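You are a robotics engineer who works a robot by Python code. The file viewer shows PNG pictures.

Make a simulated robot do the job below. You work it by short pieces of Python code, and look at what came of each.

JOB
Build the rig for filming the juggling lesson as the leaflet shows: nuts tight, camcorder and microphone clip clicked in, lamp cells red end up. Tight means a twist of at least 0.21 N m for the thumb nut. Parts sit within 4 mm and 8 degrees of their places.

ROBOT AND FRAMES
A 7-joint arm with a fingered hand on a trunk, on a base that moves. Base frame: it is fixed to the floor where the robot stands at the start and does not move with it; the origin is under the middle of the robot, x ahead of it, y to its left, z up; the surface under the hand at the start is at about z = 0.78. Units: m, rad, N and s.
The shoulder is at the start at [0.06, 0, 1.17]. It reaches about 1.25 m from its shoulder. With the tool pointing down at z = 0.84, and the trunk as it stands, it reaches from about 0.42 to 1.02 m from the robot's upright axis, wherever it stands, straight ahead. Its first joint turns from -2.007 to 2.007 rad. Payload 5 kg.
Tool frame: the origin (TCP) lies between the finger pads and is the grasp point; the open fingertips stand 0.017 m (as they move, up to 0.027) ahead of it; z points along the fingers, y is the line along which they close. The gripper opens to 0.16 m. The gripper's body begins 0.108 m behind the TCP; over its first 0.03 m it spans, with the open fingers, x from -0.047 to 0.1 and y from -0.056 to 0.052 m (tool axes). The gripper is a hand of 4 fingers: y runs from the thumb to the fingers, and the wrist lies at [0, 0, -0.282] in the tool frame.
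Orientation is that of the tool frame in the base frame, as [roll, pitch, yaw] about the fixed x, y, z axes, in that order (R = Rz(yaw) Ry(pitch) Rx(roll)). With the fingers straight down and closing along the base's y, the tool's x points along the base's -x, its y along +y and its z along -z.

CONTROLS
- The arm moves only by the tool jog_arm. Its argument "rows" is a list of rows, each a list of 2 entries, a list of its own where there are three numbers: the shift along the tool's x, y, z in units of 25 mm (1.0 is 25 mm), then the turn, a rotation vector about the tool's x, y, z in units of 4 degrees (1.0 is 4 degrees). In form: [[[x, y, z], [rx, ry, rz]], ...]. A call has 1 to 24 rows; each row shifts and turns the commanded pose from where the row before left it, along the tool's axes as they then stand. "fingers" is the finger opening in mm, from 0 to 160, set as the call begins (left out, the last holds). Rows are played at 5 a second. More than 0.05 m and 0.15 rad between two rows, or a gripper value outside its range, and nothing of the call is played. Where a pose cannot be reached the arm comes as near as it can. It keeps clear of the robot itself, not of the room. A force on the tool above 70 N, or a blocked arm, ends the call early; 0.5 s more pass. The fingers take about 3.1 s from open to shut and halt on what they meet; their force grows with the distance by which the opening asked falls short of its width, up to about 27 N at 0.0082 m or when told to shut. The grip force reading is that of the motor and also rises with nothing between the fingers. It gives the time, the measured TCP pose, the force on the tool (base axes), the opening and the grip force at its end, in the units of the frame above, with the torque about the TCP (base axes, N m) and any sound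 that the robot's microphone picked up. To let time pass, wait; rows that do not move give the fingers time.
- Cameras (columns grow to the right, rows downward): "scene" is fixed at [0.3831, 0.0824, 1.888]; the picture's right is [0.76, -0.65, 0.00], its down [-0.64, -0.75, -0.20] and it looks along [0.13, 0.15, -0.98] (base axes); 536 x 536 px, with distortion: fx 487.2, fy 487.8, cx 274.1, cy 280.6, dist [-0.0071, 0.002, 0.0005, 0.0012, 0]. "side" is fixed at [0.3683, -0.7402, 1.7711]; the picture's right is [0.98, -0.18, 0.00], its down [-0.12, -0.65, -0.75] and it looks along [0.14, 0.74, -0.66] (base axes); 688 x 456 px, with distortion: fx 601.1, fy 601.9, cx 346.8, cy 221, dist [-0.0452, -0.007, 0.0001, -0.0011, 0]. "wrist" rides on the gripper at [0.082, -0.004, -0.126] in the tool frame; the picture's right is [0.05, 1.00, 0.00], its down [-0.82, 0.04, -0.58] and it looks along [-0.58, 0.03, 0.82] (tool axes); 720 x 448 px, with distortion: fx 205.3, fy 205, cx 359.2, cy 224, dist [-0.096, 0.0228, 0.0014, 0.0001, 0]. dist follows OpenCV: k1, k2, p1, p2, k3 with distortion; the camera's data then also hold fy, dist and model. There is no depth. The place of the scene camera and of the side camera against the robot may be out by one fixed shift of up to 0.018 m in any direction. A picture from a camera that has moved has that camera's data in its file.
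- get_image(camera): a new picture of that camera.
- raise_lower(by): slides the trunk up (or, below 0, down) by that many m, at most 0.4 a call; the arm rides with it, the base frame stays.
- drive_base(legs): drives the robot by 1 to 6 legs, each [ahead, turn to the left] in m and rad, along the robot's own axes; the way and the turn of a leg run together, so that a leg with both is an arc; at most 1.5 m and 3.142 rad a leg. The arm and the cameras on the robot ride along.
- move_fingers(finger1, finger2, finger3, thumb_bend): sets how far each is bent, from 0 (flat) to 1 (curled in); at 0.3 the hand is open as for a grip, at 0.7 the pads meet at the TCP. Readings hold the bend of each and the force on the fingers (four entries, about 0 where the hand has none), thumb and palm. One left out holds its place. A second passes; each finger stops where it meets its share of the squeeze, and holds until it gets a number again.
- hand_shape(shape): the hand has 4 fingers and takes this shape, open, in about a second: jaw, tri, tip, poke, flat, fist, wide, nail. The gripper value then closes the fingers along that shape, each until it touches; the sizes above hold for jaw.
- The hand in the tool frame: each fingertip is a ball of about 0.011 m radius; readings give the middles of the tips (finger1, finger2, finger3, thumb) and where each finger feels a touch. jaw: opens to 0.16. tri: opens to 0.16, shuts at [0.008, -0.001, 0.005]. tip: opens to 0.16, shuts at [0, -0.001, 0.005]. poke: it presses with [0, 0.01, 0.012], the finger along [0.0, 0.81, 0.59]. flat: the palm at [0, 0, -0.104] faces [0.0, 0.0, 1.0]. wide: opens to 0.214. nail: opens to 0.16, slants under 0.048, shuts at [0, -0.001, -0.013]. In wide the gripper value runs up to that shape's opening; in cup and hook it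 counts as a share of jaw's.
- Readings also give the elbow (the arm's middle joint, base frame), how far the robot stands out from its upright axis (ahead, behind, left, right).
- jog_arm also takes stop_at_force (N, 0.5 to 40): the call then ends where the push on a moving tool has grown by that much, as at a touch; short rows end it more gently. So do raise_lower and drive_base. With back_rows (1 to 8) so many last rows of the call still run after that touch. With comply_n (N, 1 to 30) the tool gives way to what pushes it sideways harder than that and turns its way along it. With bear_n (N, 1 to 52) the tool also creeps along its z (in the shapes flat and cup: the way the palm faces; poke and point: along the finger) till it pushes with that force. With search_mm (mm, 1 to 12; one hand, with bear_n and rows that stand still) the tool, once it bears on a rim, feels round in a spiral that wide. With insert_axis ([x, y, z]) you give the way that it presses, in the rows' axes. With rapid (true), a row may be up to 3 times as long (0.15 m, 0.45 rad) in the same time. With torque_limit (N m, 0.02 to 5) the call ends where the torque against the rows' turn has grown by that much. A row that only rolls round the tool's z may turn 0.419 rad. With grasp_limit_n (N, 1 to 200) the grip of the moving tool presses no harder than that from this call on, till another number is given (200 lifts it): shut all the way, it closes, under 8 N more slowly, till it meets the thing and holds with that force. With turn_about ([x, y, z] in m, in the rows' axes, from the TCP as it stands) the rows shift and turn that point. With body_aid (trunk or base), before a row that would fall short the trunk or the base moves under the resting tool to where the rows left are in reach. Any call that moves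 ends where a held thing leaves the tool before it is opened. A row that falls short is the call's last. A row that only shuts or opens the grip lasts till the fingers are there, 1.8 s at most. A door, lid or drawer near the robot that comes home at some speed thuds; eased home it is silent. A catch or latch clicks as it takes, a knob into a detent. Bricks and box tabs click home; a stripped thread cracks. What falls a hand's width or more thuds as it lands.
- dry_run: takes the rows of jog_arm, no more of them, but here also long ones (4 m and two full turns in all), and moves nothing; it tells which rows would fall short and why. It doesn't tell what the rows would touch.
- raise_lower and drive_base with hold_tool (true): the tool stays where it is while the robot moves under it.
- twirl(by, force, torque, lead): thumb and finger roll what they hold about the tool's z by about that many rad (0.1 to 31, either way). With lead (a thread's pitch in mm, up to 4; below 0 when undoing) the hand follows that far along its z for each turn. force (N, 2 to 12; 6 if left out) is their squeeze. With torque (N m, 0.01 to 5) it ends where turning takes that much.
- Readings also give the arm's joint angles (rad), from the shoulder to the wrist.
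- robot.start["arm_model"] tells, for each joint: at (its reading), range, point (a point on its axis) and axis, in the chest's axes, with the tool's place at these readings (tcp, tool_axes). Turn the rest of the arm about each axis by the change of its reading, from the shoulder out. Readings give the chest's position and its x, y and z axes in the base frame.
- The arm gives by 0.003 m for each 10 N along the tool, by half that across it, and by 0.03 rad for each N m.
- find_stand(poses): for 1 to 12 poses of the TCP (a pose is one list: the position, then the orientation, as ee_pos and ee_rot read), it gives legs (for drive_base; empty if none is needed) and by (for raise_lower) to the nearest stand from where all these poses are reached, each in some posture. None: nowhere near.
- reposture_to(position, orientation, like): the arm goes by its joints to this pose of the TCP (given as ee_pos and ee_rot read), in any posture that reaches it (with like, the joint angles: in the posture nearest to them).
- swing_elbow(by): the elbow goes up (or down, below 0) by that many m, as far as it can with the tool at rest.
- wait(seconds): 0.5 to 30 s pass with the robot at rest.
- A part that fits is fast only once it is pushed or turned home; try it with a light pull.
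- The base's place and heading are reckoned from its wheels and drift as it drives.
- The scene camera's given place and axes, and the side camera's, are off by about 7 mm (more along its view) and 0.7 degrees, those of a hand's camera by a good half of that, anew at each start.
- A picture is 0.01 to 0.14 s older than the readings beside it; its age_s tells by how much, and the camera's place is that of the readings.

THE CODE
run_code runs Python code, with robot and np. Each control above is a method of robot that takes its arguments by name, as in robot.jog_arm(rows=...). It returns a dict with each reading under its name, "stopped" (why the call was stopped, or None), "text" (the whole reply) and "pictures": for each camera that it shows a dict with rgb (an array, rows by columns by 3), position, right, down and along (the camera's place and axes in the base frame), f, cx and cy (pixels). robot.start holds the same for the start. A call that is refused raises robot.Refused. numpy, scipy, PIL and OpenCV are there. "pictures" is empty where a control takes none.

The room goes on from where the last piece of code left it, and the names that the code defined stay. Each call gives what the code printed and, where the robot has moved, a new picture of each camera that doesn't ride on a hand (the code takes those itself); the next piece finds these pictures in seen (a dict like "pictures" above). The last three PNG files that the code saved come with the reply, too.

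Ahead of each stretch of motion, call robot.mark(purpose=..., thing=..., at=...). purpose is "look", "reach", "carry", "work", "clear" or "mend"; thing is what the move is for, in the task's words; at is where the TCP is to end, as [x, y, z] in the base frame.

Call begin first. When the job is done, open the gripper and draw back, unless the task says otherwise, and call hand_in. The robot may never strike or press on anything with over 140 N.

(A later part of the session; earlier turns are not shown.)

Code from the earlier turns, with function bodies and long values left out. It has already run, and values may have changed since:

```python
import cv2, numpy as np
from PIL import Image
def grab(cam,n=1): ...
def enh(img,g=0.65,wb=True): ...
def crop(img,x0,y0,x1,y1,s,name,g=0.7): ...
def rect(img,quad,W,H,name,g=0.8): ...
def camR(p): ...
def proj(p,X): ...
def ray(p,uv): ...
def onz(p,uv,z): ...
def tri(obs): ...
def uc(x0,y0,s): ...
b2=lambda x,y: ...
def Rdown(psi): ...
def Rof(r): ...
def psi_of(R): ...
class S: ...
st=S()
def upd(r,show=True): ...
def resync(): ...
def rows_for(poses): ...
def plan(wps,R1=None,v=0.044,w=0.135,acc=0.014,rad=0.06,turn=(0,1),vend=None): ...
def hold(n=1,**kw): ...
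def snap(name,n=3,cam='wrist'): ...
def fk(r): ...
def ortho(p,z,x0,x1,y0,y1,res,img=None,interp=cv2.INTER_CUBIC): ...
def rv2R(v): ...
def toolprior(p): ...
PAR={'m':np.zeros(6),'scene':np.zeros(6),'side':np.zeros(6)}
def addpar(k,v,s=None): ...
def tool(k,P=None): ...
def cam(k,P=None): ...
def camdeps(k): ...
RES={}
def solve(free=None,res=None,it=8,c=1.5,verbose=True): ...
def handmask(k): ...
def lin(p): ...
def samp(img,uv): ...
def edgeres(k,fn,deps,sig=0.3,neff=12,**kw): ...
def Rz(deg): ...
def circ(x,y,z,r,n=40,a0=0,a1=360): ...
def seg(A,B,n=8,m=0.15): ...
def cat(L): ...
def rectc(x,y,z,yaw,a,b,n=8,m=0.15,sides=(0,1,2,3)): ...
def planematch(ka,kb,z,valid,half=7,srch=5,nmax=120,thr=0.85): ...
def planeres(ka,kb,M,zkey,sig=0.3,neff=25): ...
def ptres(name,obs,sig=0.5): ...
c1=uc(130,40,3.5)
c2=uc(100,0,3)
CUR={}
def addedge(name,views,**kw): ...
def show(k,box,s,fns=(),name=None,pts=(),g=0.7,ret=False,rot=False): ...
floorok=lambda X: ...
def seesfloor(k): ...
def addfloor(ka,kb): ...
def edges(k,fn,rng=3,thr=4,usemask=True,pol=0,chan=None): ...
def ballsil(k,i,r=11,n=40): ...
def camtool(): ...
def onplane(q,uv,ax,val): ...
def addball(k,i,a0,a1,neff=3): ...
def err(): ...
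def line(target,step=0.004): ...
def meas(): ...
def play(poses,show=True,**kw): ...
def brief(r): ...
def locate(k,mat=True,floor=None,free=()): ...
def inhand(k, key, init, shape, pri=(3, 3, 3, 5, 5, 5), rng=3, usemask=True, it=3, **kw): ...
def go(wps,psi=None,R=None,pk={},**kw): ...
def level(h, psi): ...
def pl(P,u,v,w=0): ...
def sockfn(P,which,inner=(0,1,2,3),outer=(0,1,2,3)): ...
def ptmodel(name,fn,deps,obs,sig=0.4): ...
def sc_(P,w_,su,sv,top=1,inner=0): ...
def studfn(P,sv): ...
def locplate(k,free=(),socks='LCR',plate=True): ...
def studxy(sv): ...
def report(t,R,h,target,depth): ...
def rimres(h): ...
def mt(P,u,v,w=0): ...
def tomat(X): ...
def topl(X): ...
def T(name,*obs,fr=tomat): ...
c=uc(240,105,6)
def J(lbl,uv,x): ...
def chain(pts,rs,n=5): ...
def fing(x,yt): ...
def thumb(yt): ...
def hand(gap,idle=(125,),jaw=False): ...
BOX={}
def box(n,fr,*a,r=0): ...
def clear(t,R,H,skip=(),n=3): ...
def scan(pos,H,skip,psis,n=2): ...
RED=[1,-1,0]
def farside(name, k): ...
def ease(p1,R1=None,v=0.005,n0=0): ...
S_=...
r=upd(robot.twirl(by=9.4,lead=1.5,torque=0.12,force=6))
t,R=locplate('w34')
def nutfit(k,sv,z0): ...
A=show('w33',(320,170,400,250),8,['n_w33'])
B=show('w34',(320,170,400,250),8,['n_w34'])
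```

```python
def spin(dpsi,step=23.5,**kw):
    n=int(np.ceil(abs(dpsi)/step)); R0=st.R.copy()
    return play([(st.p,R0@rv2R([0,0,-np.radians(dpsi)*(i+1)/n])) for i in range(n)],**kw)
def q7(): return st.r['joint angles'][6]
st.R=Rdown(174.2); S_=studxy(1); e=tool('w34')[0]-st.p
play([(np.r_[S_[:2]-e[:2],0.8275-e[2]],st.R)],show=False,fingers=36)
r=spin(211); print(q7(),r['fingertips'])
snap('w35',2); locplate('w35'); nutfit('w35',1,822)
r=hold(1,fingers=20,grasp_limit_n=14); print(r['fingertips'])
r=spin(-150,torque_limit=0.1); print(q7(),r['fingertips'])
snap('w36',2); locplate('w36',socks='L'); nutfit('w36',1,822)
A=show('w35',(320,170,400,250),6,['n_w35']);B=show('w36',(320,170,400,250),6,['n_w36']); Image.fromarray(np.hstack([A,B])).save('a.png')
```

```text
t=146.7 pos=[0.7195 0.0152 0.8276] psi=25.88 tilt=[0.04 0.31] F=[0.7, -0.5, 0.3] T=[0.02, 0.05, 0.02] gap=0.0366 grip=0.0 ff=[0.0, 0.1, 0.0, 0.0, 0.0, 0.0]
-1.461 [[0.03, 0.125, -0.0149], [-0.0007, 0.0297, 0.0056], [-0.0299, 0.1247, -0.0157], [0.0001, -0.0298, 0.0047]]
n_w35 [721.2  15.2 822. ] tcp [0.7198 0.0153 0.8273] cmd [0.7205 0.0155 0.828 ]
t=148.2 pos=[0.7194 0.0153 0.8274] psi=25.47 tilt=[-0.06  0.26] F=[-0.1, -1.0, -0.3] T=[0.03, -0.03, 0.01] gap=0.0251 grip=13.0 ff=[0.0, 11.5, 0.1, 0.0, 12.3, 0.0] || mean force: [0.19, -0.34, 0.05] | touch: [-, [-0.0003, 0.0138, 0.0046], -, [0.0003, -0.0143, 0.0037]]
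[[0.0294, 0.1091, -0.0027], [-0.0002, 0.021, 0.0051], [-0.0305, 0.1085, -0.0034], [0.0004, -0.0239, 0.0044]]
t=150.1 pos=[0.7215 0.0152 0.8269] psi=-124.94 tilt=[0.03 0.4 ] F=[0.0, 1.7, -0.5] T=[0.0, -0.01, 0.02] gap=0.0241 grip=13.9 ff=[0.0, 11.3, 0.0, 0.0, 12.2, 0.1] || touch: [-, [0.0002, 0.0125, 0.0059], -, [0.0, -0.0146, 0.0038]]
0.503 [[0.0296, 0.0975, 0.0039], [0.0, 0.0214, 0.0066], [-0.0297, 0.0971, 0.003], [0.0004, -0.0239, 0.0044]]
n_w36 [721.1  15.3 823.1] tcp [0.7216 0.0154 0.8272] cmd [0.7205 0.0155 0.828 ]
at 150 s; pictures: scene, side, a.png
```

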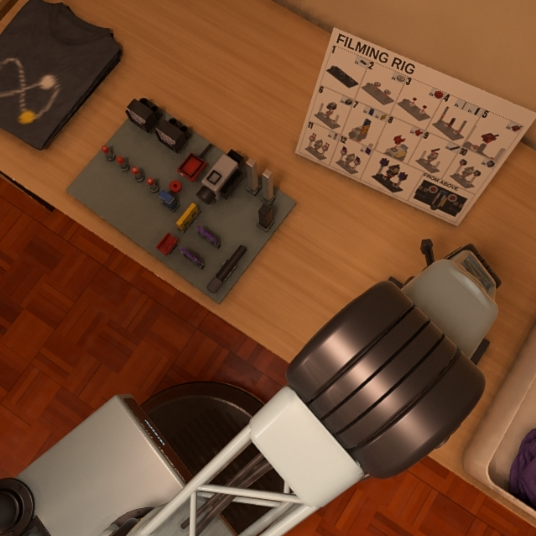

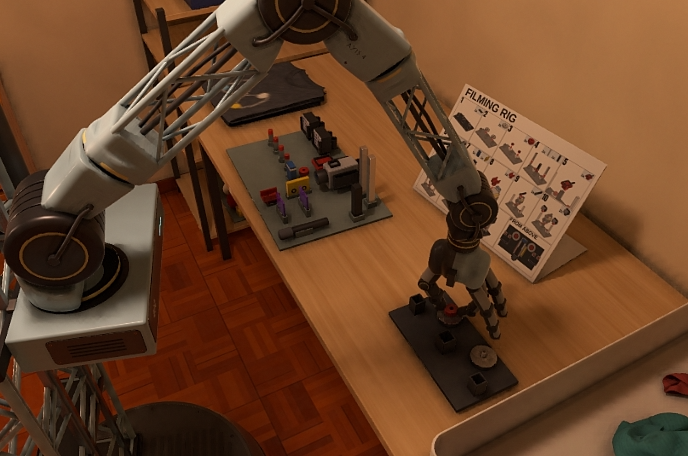

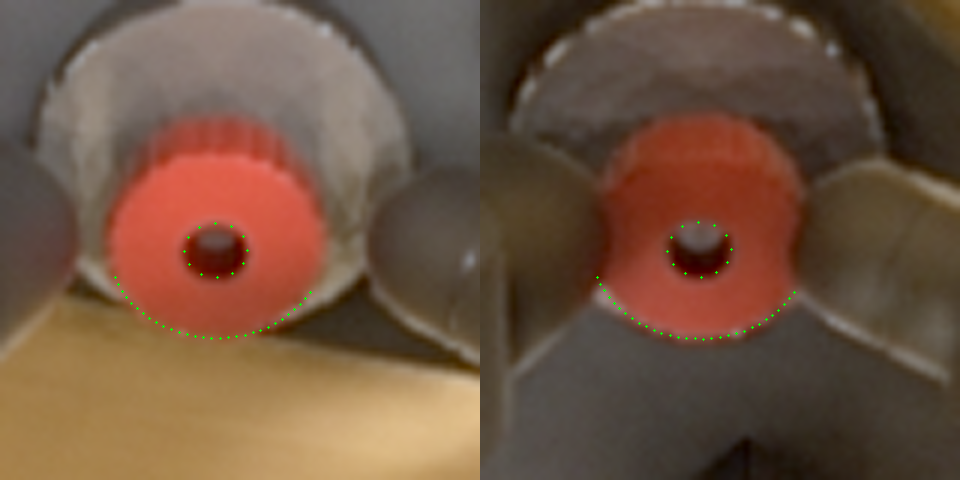

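```python
cnt=[40]
def nutstroke(sv,ang,z0,dz=0.0005,limit=0.1):
    r=play([(st.p+[0,0,-dz],st.R)],show=False,fingers=35)
    r=spin(ang,show=False)
    k=f'w{cnt[0]}'; cnt[0]+=1; snap(k,2); locplate(k,socks='C'); z=nutfit(k,sv,z0)[2]
    r=hold(1,fingers=20,grasp_limit_n=14,show=False)
    r=spin(-ang,torque_limit=limit); return r,z,k
z=822
for i in range(3):
    r,z,k=nutstroke(1,150,z)
    if r['stopped']: break
A=show('w35',(320,170,400,250),6,['n_w35']);B=show(k,(320,170,400,250),6,['n_'+k]); Image.fromarray(np.hstack([A,B])).save('a.png')
```

```text
n_w40 [721.2  15.2 821.4] tcp [0.7197 0.0149 0.8271] cmd [0.7205 0.0155 0.8275]
t=156.6 pos=[0.7219 0.0155 0.8277] psi=-124.94 tilt=[0.06 0.24] F=[0.6, 1.2, -0.3] T=[0.05, -0.02, -0.01] gap=0.024 grip=12.8 ff=[0.0, 12.0, 0.0, 0.1, 12.4, 0.0] || touch: [-, [0.0005, 0.0141, 0.0061], -, [0.0002, -0.0129, 0.004]]
n_w41 [721.2  15.2 821. ] tcp [0.7204 0.0141 0.827 ] cmd [0.7205 0.0155 0.827 ]
t=163.2 pos=[0.7198 0.0157 0.8267] psi=-125.34 tilt=[0.12 0.33] F=[0.8, 1.7, 0.6] T=[0.01, 0.03, 0.0] gap=0.0246 grip=13.7 ff=[0.1, 11.4, 0.0, 0.0, 11.5, 0.0] || touch: [-, [0.0002, 0.0147, 0.0065], -, [-0.0001, -0.0128, 0.0057]]
n_w42 [721.2  15.2 820.5] tcp [0.72   0.0153 0.8256] cmd [0.7205 0.0155 0.8265]
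t=169.9 pos=[0.7213 0.0147 0.8262] psi=-125.22 tilt=[-0.    0.35] F=[0.6, 3.7, -0.6] T=[-0.04, 0.02, -0.02] gap=0.0242 grip=14.3 ff=[0.0, 11.5, 0.0, 0.0, 11.8, 0.1] || touch: [-, [0.0001, 0.0144, 0.0062], -, [0.0002, -0.013, 0.004]]
at 170 s; pictures: scene, side, a.png
```

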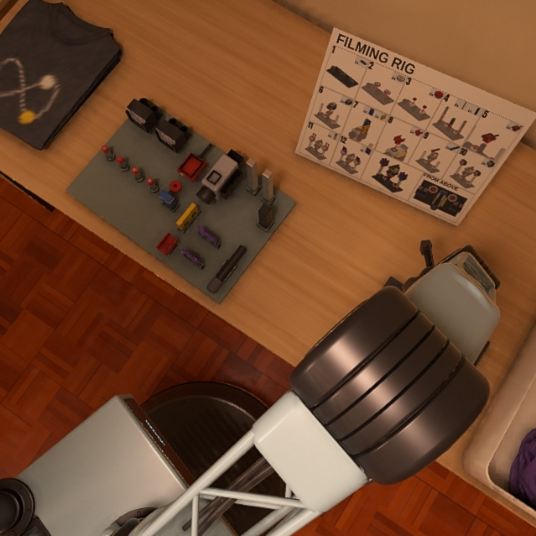

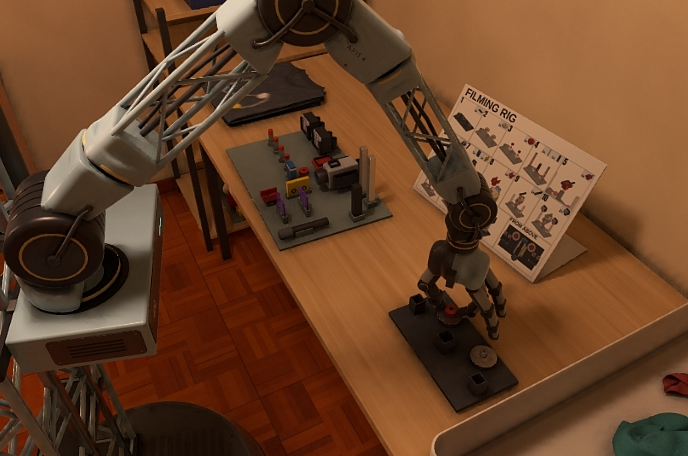

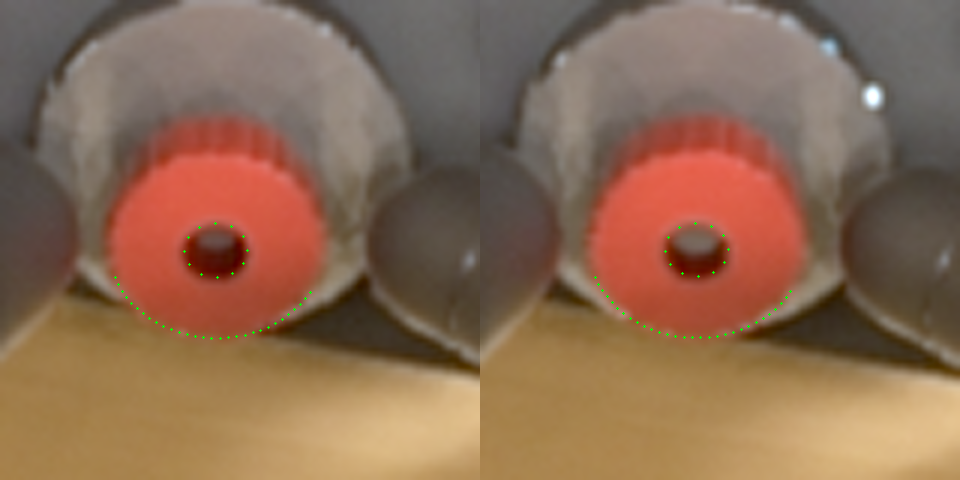

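```python
st.p=st.p+[0,0.0004,0]
for i in range(7):
    r,z,k=nutstroke(1,150,z)
    if r['stopped']: break
print(r['fingertips'])
```

```text
n_w43 [721.3  15.1 820. ] tcp [0.7205 0.0144 0.8247] cmd [0.7205 0.0159 0.826 ]
t=176.6 pos=[0.7217 0.0154 0.8251] psi=-124.82 tilt=[0.2  0.35] F=[-1.2, -0.1, 0.3] T=[-0.03, 0.0, 0.0] gap=0.024 grip=13.8 ff=[0.1, 11.4, 0.0, 0.0, 11.8, 0.1] || touch: [-, [-0.0002, 0.0134, 0.0062], -, [0.0002, -0.0137, 0.0038]]
n_w44 [721.2  15.2 819.5] tcp [0.7194 0.0148 0.8254] cmd [0.7205 0.0159 0.8255]
t=183.2 pos=[0.7217 0.0135 0.825 ] psi=-125.40 tilt=[0.29 0.15] F=[2.1, 1.6, -1.4] T=[0.0, -0.06, 0.05] gap=0.0239 grip=12.5 ff=[0.0, 12.0, 0.1, 0.1, 10.6, 0.0] || touch: [-, [0.0004, 0.0133, 0.0063], -, [0.0004, -0.0143, 0.004]]
n_w45 [721.3  15.1 819.1] tcp [0.7197 0.0153 0.8242] cmd [0.7205 0.0159 0.825 ]
t=189.8 pos=[0.7203 0.015  0.8248] psi=-124.94 tilt=[0.39 0.5 ] F=[2.3, 2.8, -0.1] T=[0.03, -0.01, 0.03] gap=0.0245 grip=14.2 ff=[0.0, 11.2, 0.1, 0.0, 10.9, 0.1] || touch: [-, [-0.0004, 0.0138, 0.0058], -, [-0.0004, -0.0142, 0.004]]
n_w46 [721.2  15.2 818.3] tcp [0.7203 0.0153 0.8244] cmd [0.7205 0.0159 0.8245]
t=196.5 pos=[0.7218 0.0149 0.8252] psi=-124.88 tilt=[0.21 0.55] F=[-0.6, 0.5, 1.1] T=[-0.01, -0.04, 0.06] gap=0.0238 grip=13.2 ff=[0.0, 11.0, 0.1, 0.1, 10.9, 0.0] || touch: [-, [-0.0005, 0.0136, 0.0068], -, [-0.0001, -0.014, 0.0057]]
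n_w47 [721.2  15.2 817.8] tcp [0.7198 0.0148 0.8236] cmd [0.7205 0.0159 0.824 ]
t=203.3 pos=[0.7178 0.0121 0.8246] psi=-125.00 tilt=[0.09 0.29] F=[-0.2, -3.6, 0.1] T=[0.02, 0.06, 0.11] gap=0.0251 grip=13.7 ff=[0.1, 12.0, 0.1, 0.0, 11.3, 0.0] || touch: [-, [0.0002, 0.0132, 0.0056], -, [-0.0013, -0.014, 0.0049]]
n_w48 [721.3  15.1 817.6] tcp [0.7201 0.0155 0.8223] cmd [0.7205 0.0159 0.8235]
t=210.5 pos=[0.7207 0.0152 0.8249] psi=-124.42 tilt=[0.26 0.44] F=[-0.5, -0.1, 1.2] T=[0.04, 0.03, 0.08] gap=0.0238 grip=12.1 ff=[0.0, 10.3, 0.0, 0.1, 10.2, 0.1] || touch: [-, [-0.0003, 0.014, 0.0058], -, [-0.0015, -0.0146, 0.0039]] | stopped in row 7: the torque grew by the amount asked; the commanded pose is now the measured one
[[0.0298, 0.0939, 0.0037], [-0.0001, 0.0211, 0.0059], [-0.0298, 0.0952, 0.0037], [0.0, -0.0243, 0.0041]]
at 211 s; pictures: scene, side
```

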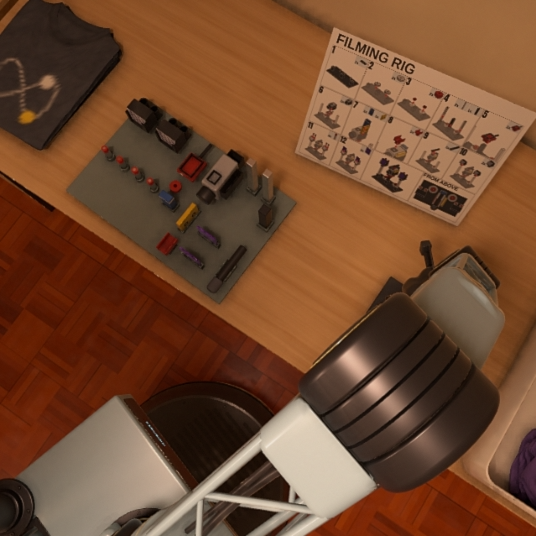

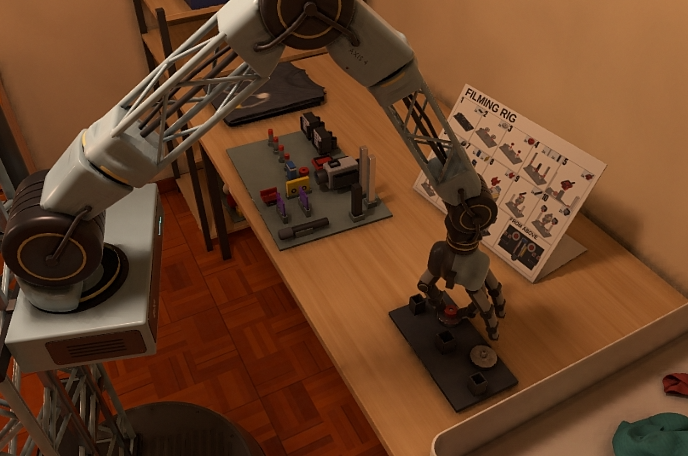

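```python
st.R=Rdown(psi_of(Rof(st.r))); st.p=np.array([0.7210,0.0159,0.8248])
def cmd_from_meas():
    st.p=np.array(st.r['ee_pos']); st.R=Rof(st.r)
cmd_from_meas()
r=play([(np.array([0.7212,0.0156,0.8243]),Rdown(psi_of(st.R)))],show=False,fingers=35)
r=spin(120)
k='w50'; snap(k,3); t,R=locplate(k); nutfit(k,1,818); print(PAR['v_'+k].round(1),t-st.p)
e=t-st.p; S_=studxy(1)
r=play([(np.r_[S_[:2]-e[:2],0.8226-e[2]],st.R)],show=False)
r=hold(1,fingers=0,grasp_limit_n=200)
T0=np.mean([robot.jog_arm(rows=[[[0,0,0],[0,0,0]]])['wrist_torque'] for i in range(1)],0); print(T0)
r=spin(-45,step=3,torque_limit=0.26); print(r['fingertips'])
snap('w51',2)
A=show('w50',(250,100,470,270),3,['plate','sockL_','n_w50']);B=show('w51',(250,100,470,270),3,['plate','sockL_']); Image.fromarray(np.hstack([A,B])).save('a.png')
```

```text
t=213.1 pos=[0.7225 0.0158 0.8227] psi=-4.56 tilt=[-0.03 -0.32] F=[0.2, 0.5, 0.7] T=[0.03, 0.02, -0.01] gap=0.0352 grip=0.1 ff=[0.0, 0.1, 0.0, 0.0, 0.1, 0.0]
n_w50 [721.1  15.  817.9] tcp [0.722  0.0153 0.823 ] cmd [0.7212 0.0156 0.8243]
[ 0.2  0.   0.1 -0.3 -0.2  1.8] [ 0.0008 -0.0003 -0.0013]
t=215.7 pos=[0.7204 0.0161 0.822 ] psi=-4.56 tilt=[-0.05  0.04] F=[-1.3, -1.5, 0.9] T=[0.04, 0.01, -0.06] gap=0.0261 grip=27.1 ff=[0.1, 21.7, 0.0, 0.1, 23.9, 0.0] || mean force: [0.05, -0.1, -0.27] | touch: [-, [0.0004, 0.0139, 0.005], -, [0.0, -0.0125, 0.0025]]
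[ 0.07 -0.02 -0.03]
t=217.6 pos=[0.7203 0.0151 0.8213] psi=-12.87 tilt=[-0.28  0.33] F=[-0.2, -1.2, 0.4] T=[0.05, -0.02, 0.27] gap=0.026 grip=26.8 ff=[0.0, 22.9, 0.0, 0.0, 24.2, 0.0] || touch: [-, [-0.0013, 0.0145, 0.0052], -, [0.0005, -0.0129, 0.0037]] | stopped in row 4: the torque grew by the amount asked; the commanded pose is now the measured one
[[0.0302, 0.0947, 0.004], [0.0003, 0.0216, 0.0048], [-0.0305, 0.0952, 0.0037], [0.0003, -0.022, 0.0032]]
at 218 s; pictures: scene, side, a.png
```

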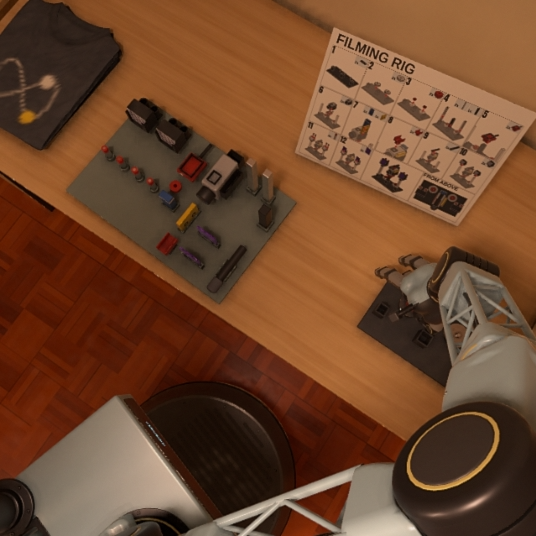

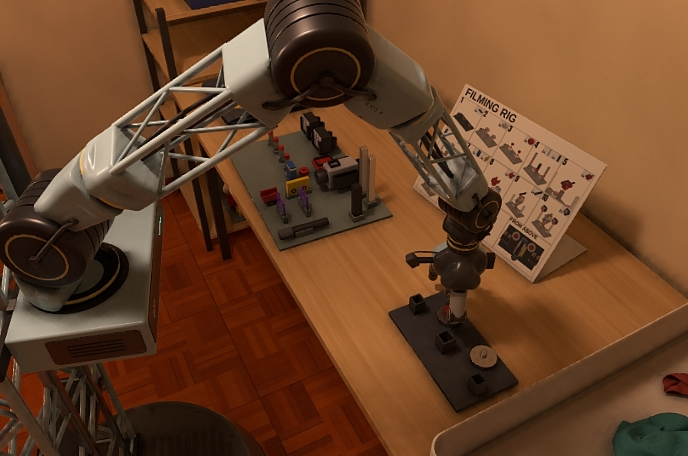

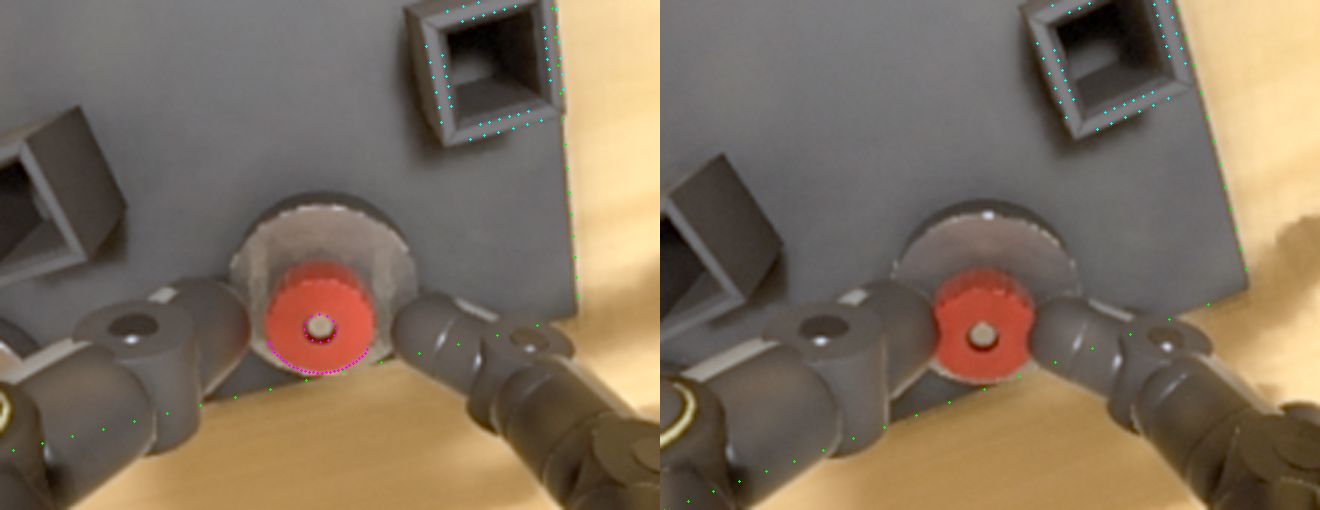

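```python
def tq(n=4):
    L=[]
    for i in range(n): r=upd(robot.wait(seconds=0.5),False); L.append(r['wrist_torque']+r['mean force'])
    L=np.array(L); print('Tz',L[:,2],'mean',L.mean(0).round(3),'psi',round(psi_of(Rof(r)),2)); return L[:,2].mean()
cmd_from_meas()
Tz=tq(3)
if Tz<0.27:
    r=spin(-5,step=1.7,torque_limit=0.3-Tz+0.04); Tz=tq(3)
```

```text
Tz [0.27 0.25 0.25] mean [ 0.083 -0.02   0.257 -0.163 -1.643 -0.103] psi -12.98
t=220.5 pos=[0.72   0.0149 0.8212] psi=-17.11 tilt=[-0.03  0.1 ] F=[1.2, -0.6, 0.1] T=[0.1, -0.02, 0.28] gap=0.0257 grip=26.7 ff=[0.0, 24.7, 0.1, 0.0, 25.4, 0.1] || touch: [-, [-0.0011, 0.0143, 0.005], -, [0.0007, -0.0127, 0.0022]] | stopped in row 3: the torque grew by the amount asked; the commanded pose is now the measured one
Tz [0.3  0.29 0.29] mean [ 0.107 -0.053  0.293  0.067 -1.437  0.64 ] psi -17.22
at 222 s; pictures: scene, side
```

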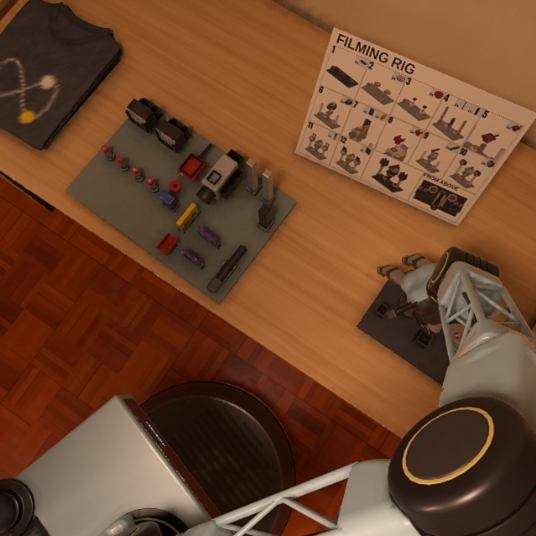

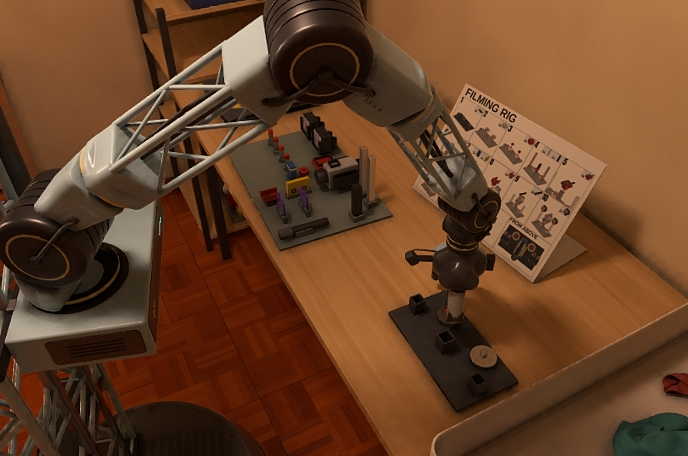

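```python
del BOX['nut1']
box('lamp2','mat',83,131,65,121,0,70); box('lamp2f','mat',74,84,65,121,20,60); box('lamp1','mat',83,131,151,207,0,70); box('lamp1f','mat',74,84,151,207,20,60)
T('lens front',('w1',c1(655,753)),('w0',c(556,657)),('w2',c2(617,901)))
box('lens','mat',28,40,-61,-61,37,37,r=17)
N=np.r_[PAR['nut2'],PAR['nuts'][0]]*1e-3; print(tomat(N))
for idle in((125,),(110,125),(95,110,125)):
    print(idle); scan(np.r_[N[:2],0.8075],hand(36,idle),('nut2',),[-1,1,3,5],3)
robot.mark(purpose='clear',thing='first thumb nut',at=[0.72,0.015,0.88])
cmd_from_meas()
r=hold(1,fingers=37,show=False)
robot.mark(purpose='reach',thing='second thumb nut',at=[N[0],N[1],0.8075])
r=go([[st.p[0],st.p[1],0.915],[0.47,0.30,0.925],[N[0],N[1],0.925],[N[0],N[1],0.882]],psi=2,pk=dict(rad=0.04,turn=(0.04,0.7))); print(r['fingertips'])
snap('w52',4); t,R=locate('w52')
for it in range(2):
    RES['e_nut2_w52']=edgeres('w52',*farside('nut2','w52'),rng=2.5,chan=RED,neff=8)
    for i in range(4): RES[f'e_cell{i+1}_w52']=edgeres('w52',*farside(f'cell{i+1}','w52'),rng=2,chan=RED,neff=5)
    solve(free=['v_w52','nut2'],verbose=False)
t,R=tool('w52'); print(PAR['nut2'],t-st.p)
show('w52',(170,40,560,300),3.5,['mat','nut2','cell3','cell4'],'a.png');
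```

```text
lens front [ 17.5 -61.1  41.5] res 0.8
[ 9.6271 19.7724 15.8997]
(125,)
-1 [(-4.2, 'lamp2f', 'f3'), (4.6, 'lamp2', 'f3'), (5.3, 'cass', 'th')]
1 [(-0.1, 'lamp2f', 'f3'), (5.0, 'cass', 'th'), (7.1, 'lamp1f', 'f3')]
3 [(3.7, 'lamp2f', 'f3'), (5.0, 'cass', 'th'), (7.7, 'lamp1f', 'f3')]
5 [(3.8, 'cell2', 'f1'), (5.2, 'cass', 'th'), (7.4, 'lamp2f', 'f3')]
(110, 125)
-1 [(-4.2, 'lamp2f', 'f3'), (4.6, 'lamp2', 'f3'), (5.3, 'cass', 'th')]
1 [(-0.1, 'lamp2f', 'f3'), (5.0, 'cass', 'th'), (7.1, 'lamp1f', 'f3')]
3 [(3.7, 'lamp2f', 'f3'), (5.0, 'cass', 'th'), (7.7, 'lamp1f', 'f3')]
5 [(3.8, 'cell2', 'f1'), (5.2, 'cass', 'th'), (5.5, 'cell3', 'f1')]
(95, 110, 125)
-1 [(-4.2, 'lamp2f', 'f3'), (4.6, 'lamp2', 'f3'), (5.3, 'cass', 'th')]
1 [(-0.1, 'lamp2f', 'f3'), (2.3, 'cell3', 'f1'), (5.0, 'cass', 'th')]
3 [(-0.7, 'cell3', 'f1'), (3.7, 'lamp2f', 'f3'), (5.0, 'cass', 'th')]
5 [(-3.7, 'cell3', 'f1'), (2.9, 'ch3', 'f1'), (3.8, 'cell2', 'f1')]
t=227.7 pos=[0.4961 0.575  0.8804] psi=1.52 tilt=[-0.11 -0.21] F=[-0.3, 0.5, -0.5] T=[0.0, 0.02, -0.02] gap=0.0365 grip=0.2 ff=[0.1, 0.0, 0.1, 0.1, 0.1, 0.0]
[[0.0298, 0.1257, -0.0146], [-0.0003, 0.0294, 0.007], [-0.0301, 0.125, -0.015], [-0.0002, -0.0312, 0.0041]]
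[492.1101 573.0966] [ 0.0047  0.0021 -0.001 ]
at 228 s; pictures: scene, side, a.png
```

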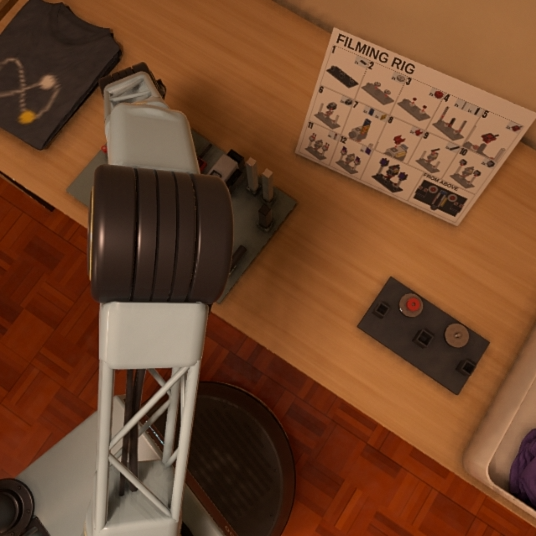

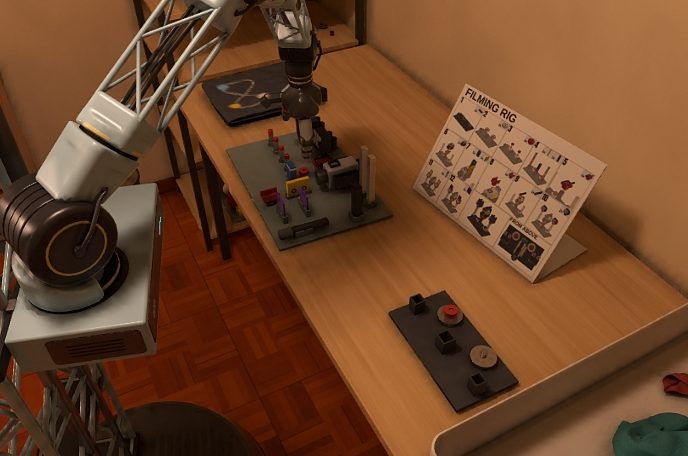

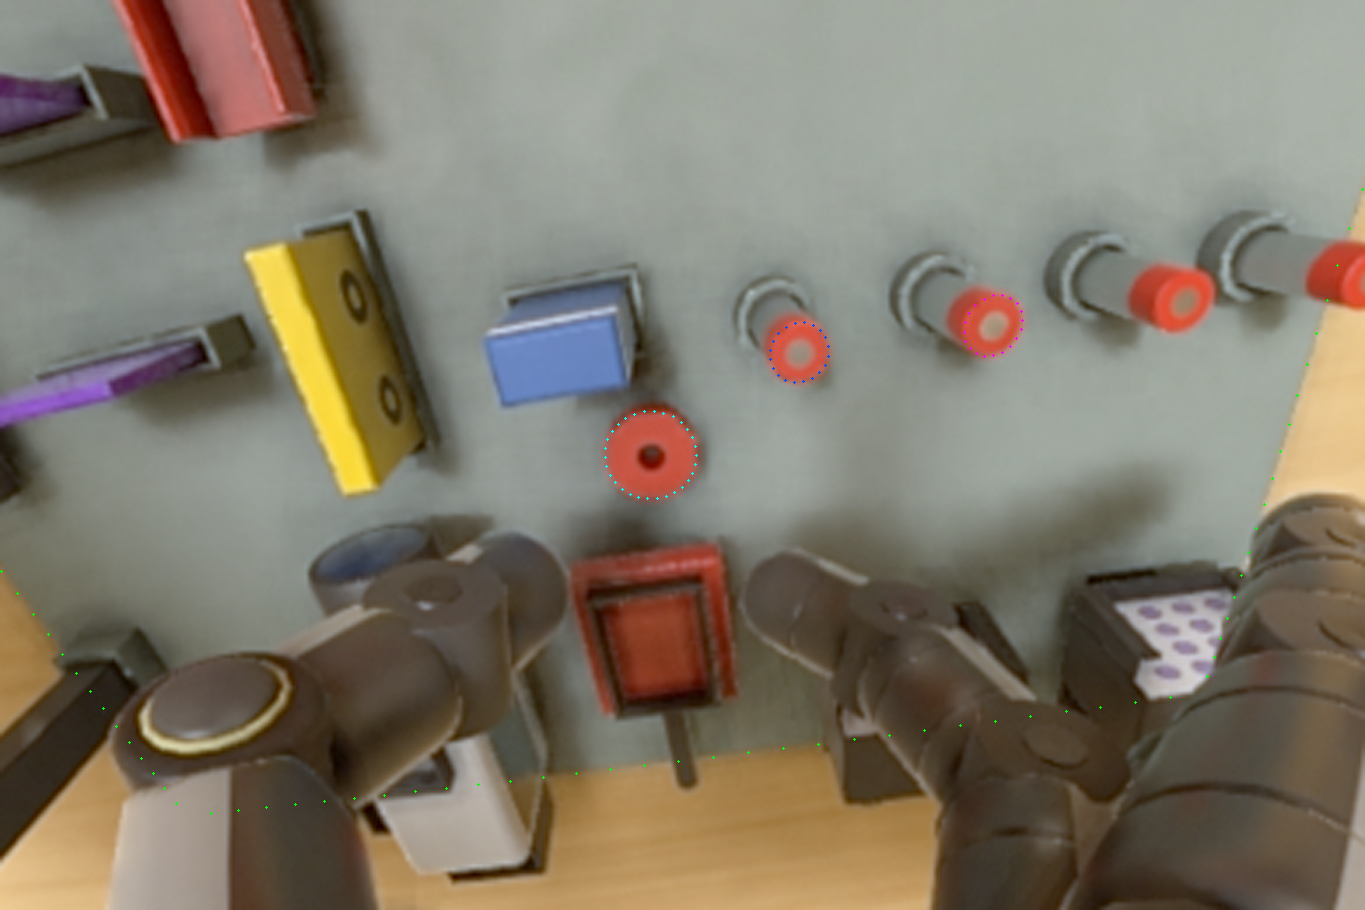

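```python
def fix(k):
    st.p,st.R=[x.copy() for x in tool(k)]; return st.p,st.R
fix('w52'); N=np.r_[PAR['nut2'],PAR['nuts'][0]]*1e-3
tg=np.r_[N[:2],0.8075]+Rdown(3)@[0,0.0007,0]
r=play(ease(tg,Rdown(3),0.005,3),stop_at_force=2.5)
snap('w53',3); t,R=locate('w53'); print(t,t-st.p,R.T@(N-t),r['fingertips'])
show('w53',(250,120,480,280),3,['nut2'],'a.png');
```

```text
t=231.1 pos=[0.4912 0.5729 0.809 ] psi=3.36 tilt=[ 0.12 -0.08] F=[-0.5, 0.1, 0.0] T=[0.0, 0.01, 0.01] gap=0.0365 grip=0.0 ff=[0.0, 0.0, 0.1, 0.0, 0.0, 0.0]
[0.4917 0.573  0.8082] [-0.0004 -0.0008  0.0007] [-0.0004  0.0001  0.0055] [[0.0298, 0.1257, -0.0146], [-0.0003, 0.0294, 0.007], [-0.0301, 0.125, -0.015], [-0.0002, -0.0312, 0.0041]]
at 231 s; pictures: scene, side, a.png
```

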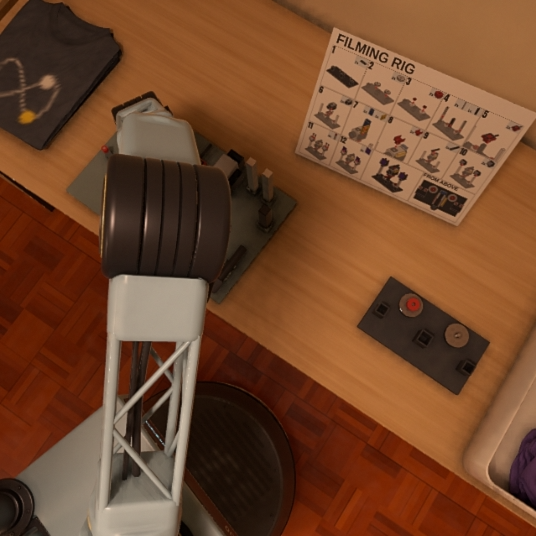

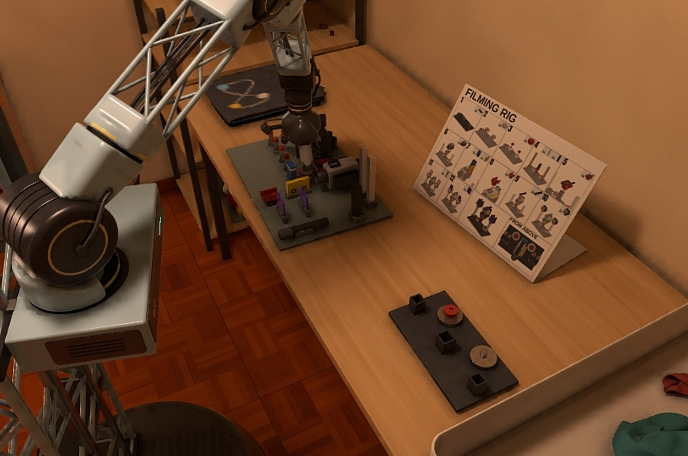

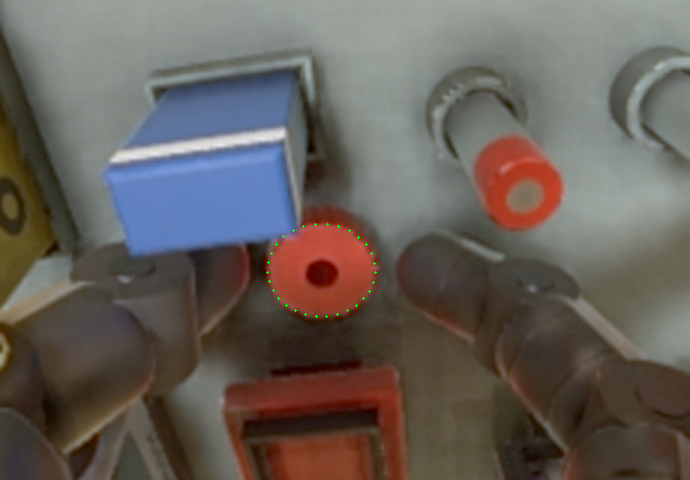

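```python
fix('w53')
robot.mark(purpose='carry',thing='second thumb nut',at=[0.751,-0.097,0.83])
r=hold(1,fingers=0,grasp_limit_n=8,show=False); p0=st.p.copy()
r=play([(p0+[0,0,z],st.R) for z in(0.006,0.020,0.042,0.066,0.086,0.096)]); print(r['fingertips'])
for z in(0.84,0.86,0.88,0.90):
    print(z,[topl(onz(cam('sc0'),np.array(p,float),z))[:2].round() for p in((478,432),(533,329))],[topl(onz(cam('sd0'),np.array(p,float),z))[:2].round() for p in((450,430),(680,309))])
A=show('sc0',(420,300,536,500),4);B=show('sd0',(420,290,688,456),3); Image.fromarray(np.hstack([A[:498],B])).save('a.png')
```

```text
t=233.9 pos=[0.4919 0.5723 0.9046] psi=3.36 tilt=[ 0.12 -0.08] F=[0.5, 0.1, -0.3] T=[0.01, 0.03, -0.01] gap=0.0226 grip=8.2 ff=[0.1, 6.8, 0.0, 0.1, 6.7, 0.0] || touch: [-, [0.002, 0.0144, 0.0064], -, [-0.0009, -0.0135, 0.0045]]
[[0.0298, 0.0955, 0.0043], [-0.0004, 0.0216, 0.006], [-0.0298, 0.0951, 0.004], [-0.0006, -0.0244, 0.0041]]
0.84 [array([-118., -187.]), array([ 130., -176.])] [array([-122., -179.]), array([ 442., -163.])]
0.86 [array([-121., -179.]), array([ 122., -168.])] [array([-131., -188.]), array([ 422., -172.])]
0.88 [array([-124., -171.]), array([ 115., -161.])] [array([-139., -197.]), array([ 401., -181.])]
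0.9 [array([-127., -163.]), array([ 107., -153.])] [array([-147., -205.]), array([ 381., -190.])]
at 234 s; pictures: scene, side, a.png
```

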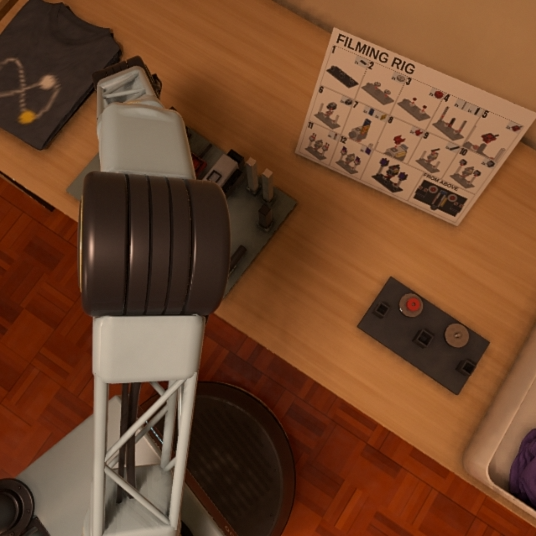

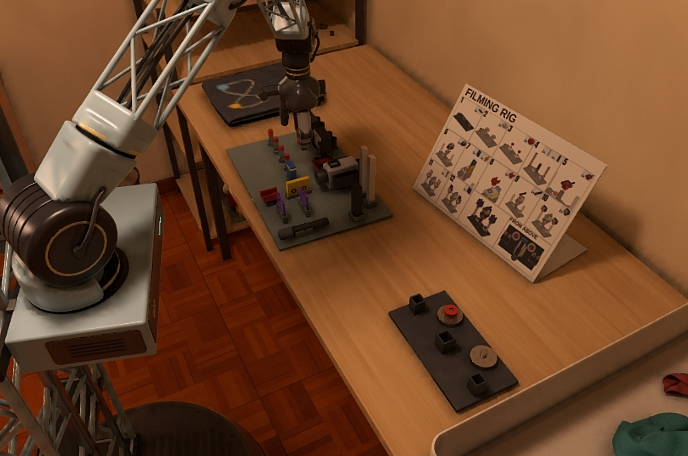

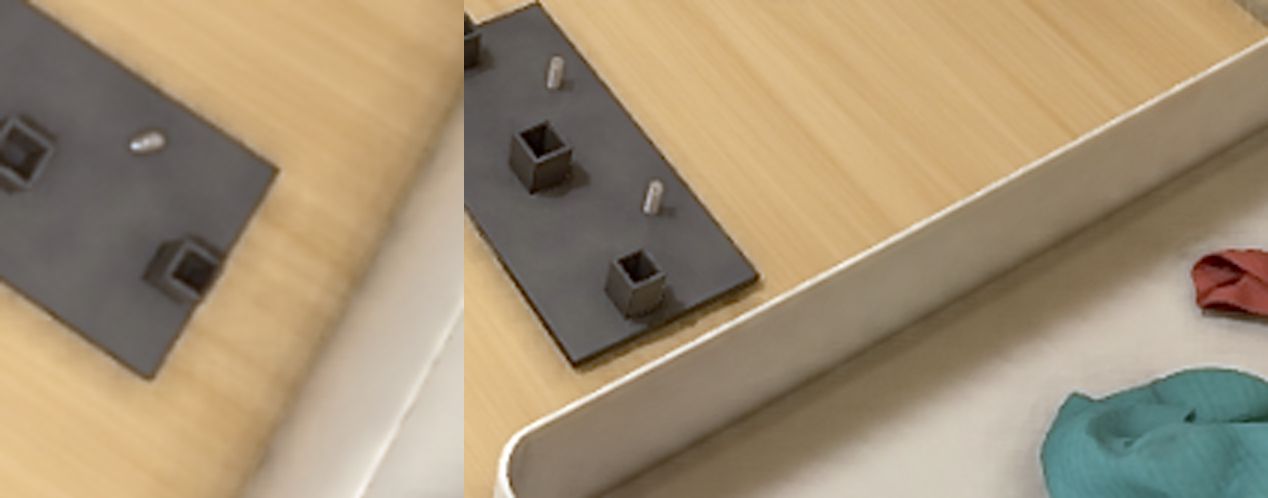

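```python
print('bottom',[topl(onz(cam('sc0'),np.array(p,float),0.782))[:2].round() for p in((482,420),(533,329))])
for z in(0.90,0.92,0.94):
    print(z,[topl(onz(cam('sc0'),np.array(p,float),z))[:2].round() for p in((510,424),(535,381))],[topl(onz(cam('sd0'),np.array(p,float),z))[:2].round() for p in((450,430),(680,309))])
box('bin','pl',-170,420,-500,-200,-8,135)
S_=studxy(-1); h=np.array([-0.4,-0.8,5.5,0,0,0]); Rl=Rdown(-18); tg=S_+[0,0,0.016+0.008]-Rl@h[:3]*1e-3; print(tg)
r=go([[st.p[0],st.p[1]-0.02,0.925],[0.475,0.33,0.93],[tg[0],tg[1],0.90],tg],R=Rl,pk=dict(rad=0.05,turn=(0.1,0.85))); print(r['fingertips'])
snap('w54',4); t,R=locplate('w54',socks='CR'); h=inhand('w54','h54',h,cat([circ(0,0,0,13.7,30,-75,75),circ(0,0,0,4.0,12)]),pri=(2,2,0.5,1,1,.1),chan=RED,usemask=False,rng=2.5); d=report(t,R,h,S_,0.016)
show('w54',(200,60,540,290),3,['plate','h54',lambda P:studfn(P,1),lambda P:studfn(P,-1),'sockC_','sockR_','sockL_'],'a.png');
```

```text
bottom [array([ -83., -204.]), array([ 153., -198.])]
0.9 [array([ -79., -206.]), array([  20., -206.])] [array([-147., -205.]), array([ 381., -190.])]
0.92 [array([ -83., -198.]), array([  14., -197.])] [array([-155., -214.]), array([ 360., -199.])]
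0.94 [array([ -87., -189.]), array([   8., -189.])] [array([-164., -223.]), array([ 340., -208.])]
[ 0.7509 -0.0965  0.8461]
t=239.2 pos=[ 0.7501 -0.0978  0.8429] psi=-18.08 tilt=[ 0.01 -0.16] F=[0.4, -0.1, -0.1] T=[0.0, -0.02, 0.03] gap=0.0227 grip=8.2 ff=[0.0, 6.6, 0.0, 0.0, 6.5, 0.0] || touch: [-, [0.0007, 0.0146, 0.0053], -, [-0.0007, -0.0123, 0.0056]]
[[0.0302, 0.0939, 0.004], [-0.0004, 0.0216, 0.006], [-0.0297, 0.0941, 0.0043], [-0.0006, -0.0244, 0.0041]]
h54 [-1.06  0.22  5.84  0.14  1.54 -0.  ] [0.32 0.1  0.46 0.79 0.72 0.1 ] n 42 med 0.65
tip-target mm [ 0.1 -0.6  5.5] tilt [ 1.5 -0.1] yaw -18.0 tcp-cmd [-0.4 -1.4 -2.1]
at 239 s; pictures: scene, side, a.png
```

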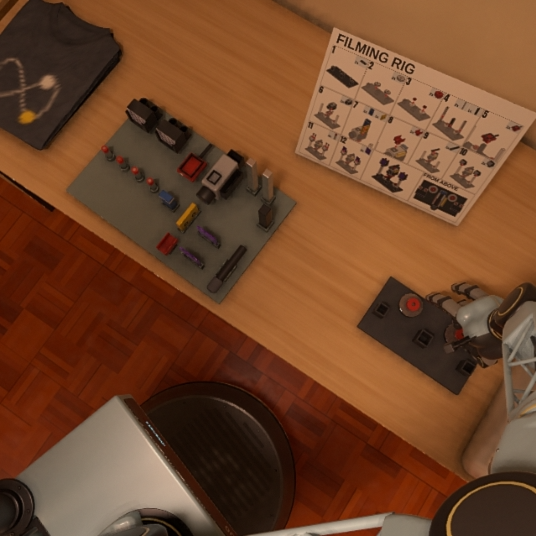

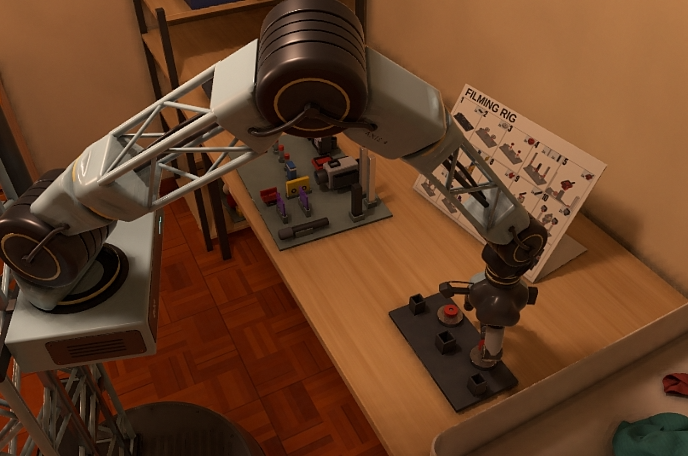

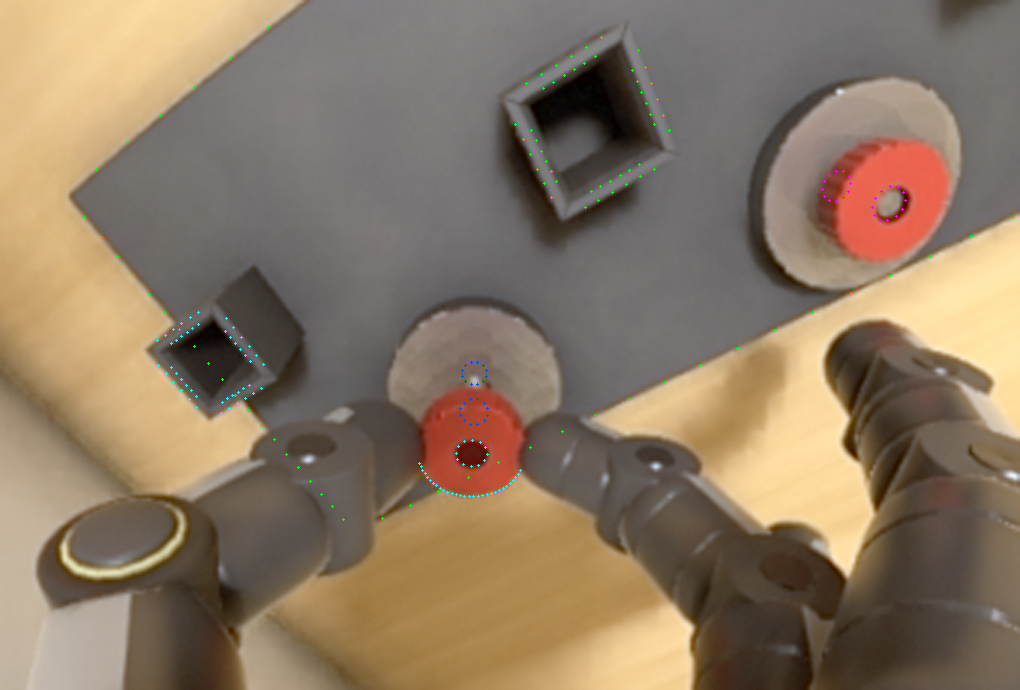

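```python
fix('w54'); st.p=st.p.copy(); p0=st.p+[-0.0003,0.0006,0]
r=play([(p0+[0,0,-z],Rdown(-18)) for z in(0.002,0.004,0.0055,0.007,0.009,0.011,0.013,0.0145,0.016,0.0175)],stop_at_force=3); print(p0-st.p)
snap('w55',3); t,R=locplate('w55',socks='CR'); nutfit('w55',-1,823)
show('w55',(300,150,420,260),5,['n_w55',lambda P:studfn(P,-1)],'a.png');
```

```text
t=241.7 pos=[ 0.7508 -0.098   0.8306] psi=-18.14 tilt=[-0.01  0.52] F=[2.5, -2.1, -1.6] T=[0.0, -0.02, 0.01] gap=0.0224 grip=8.0 ff=[0.1, 6.8, 0.0, 0.1, 7.2, 0.0] || touch: [-, [0.0013, 0.0139, 0.0077], -, [-0.0006, -0.0128, 0.0055]] | stopped in row 10: the force on the tool changed by as much as was asked; the commanded pose now lies on the row's line, as far along as the tool got
[0.     0.     0.0136]
n_w55 [751.1 -97.5 822.7] tcp [ 0.7493 -0.0972  0.8293] cmd [ 0.7502 -0.0973  0.8303]
at 242 s; pictures: scene, side, a.png
```

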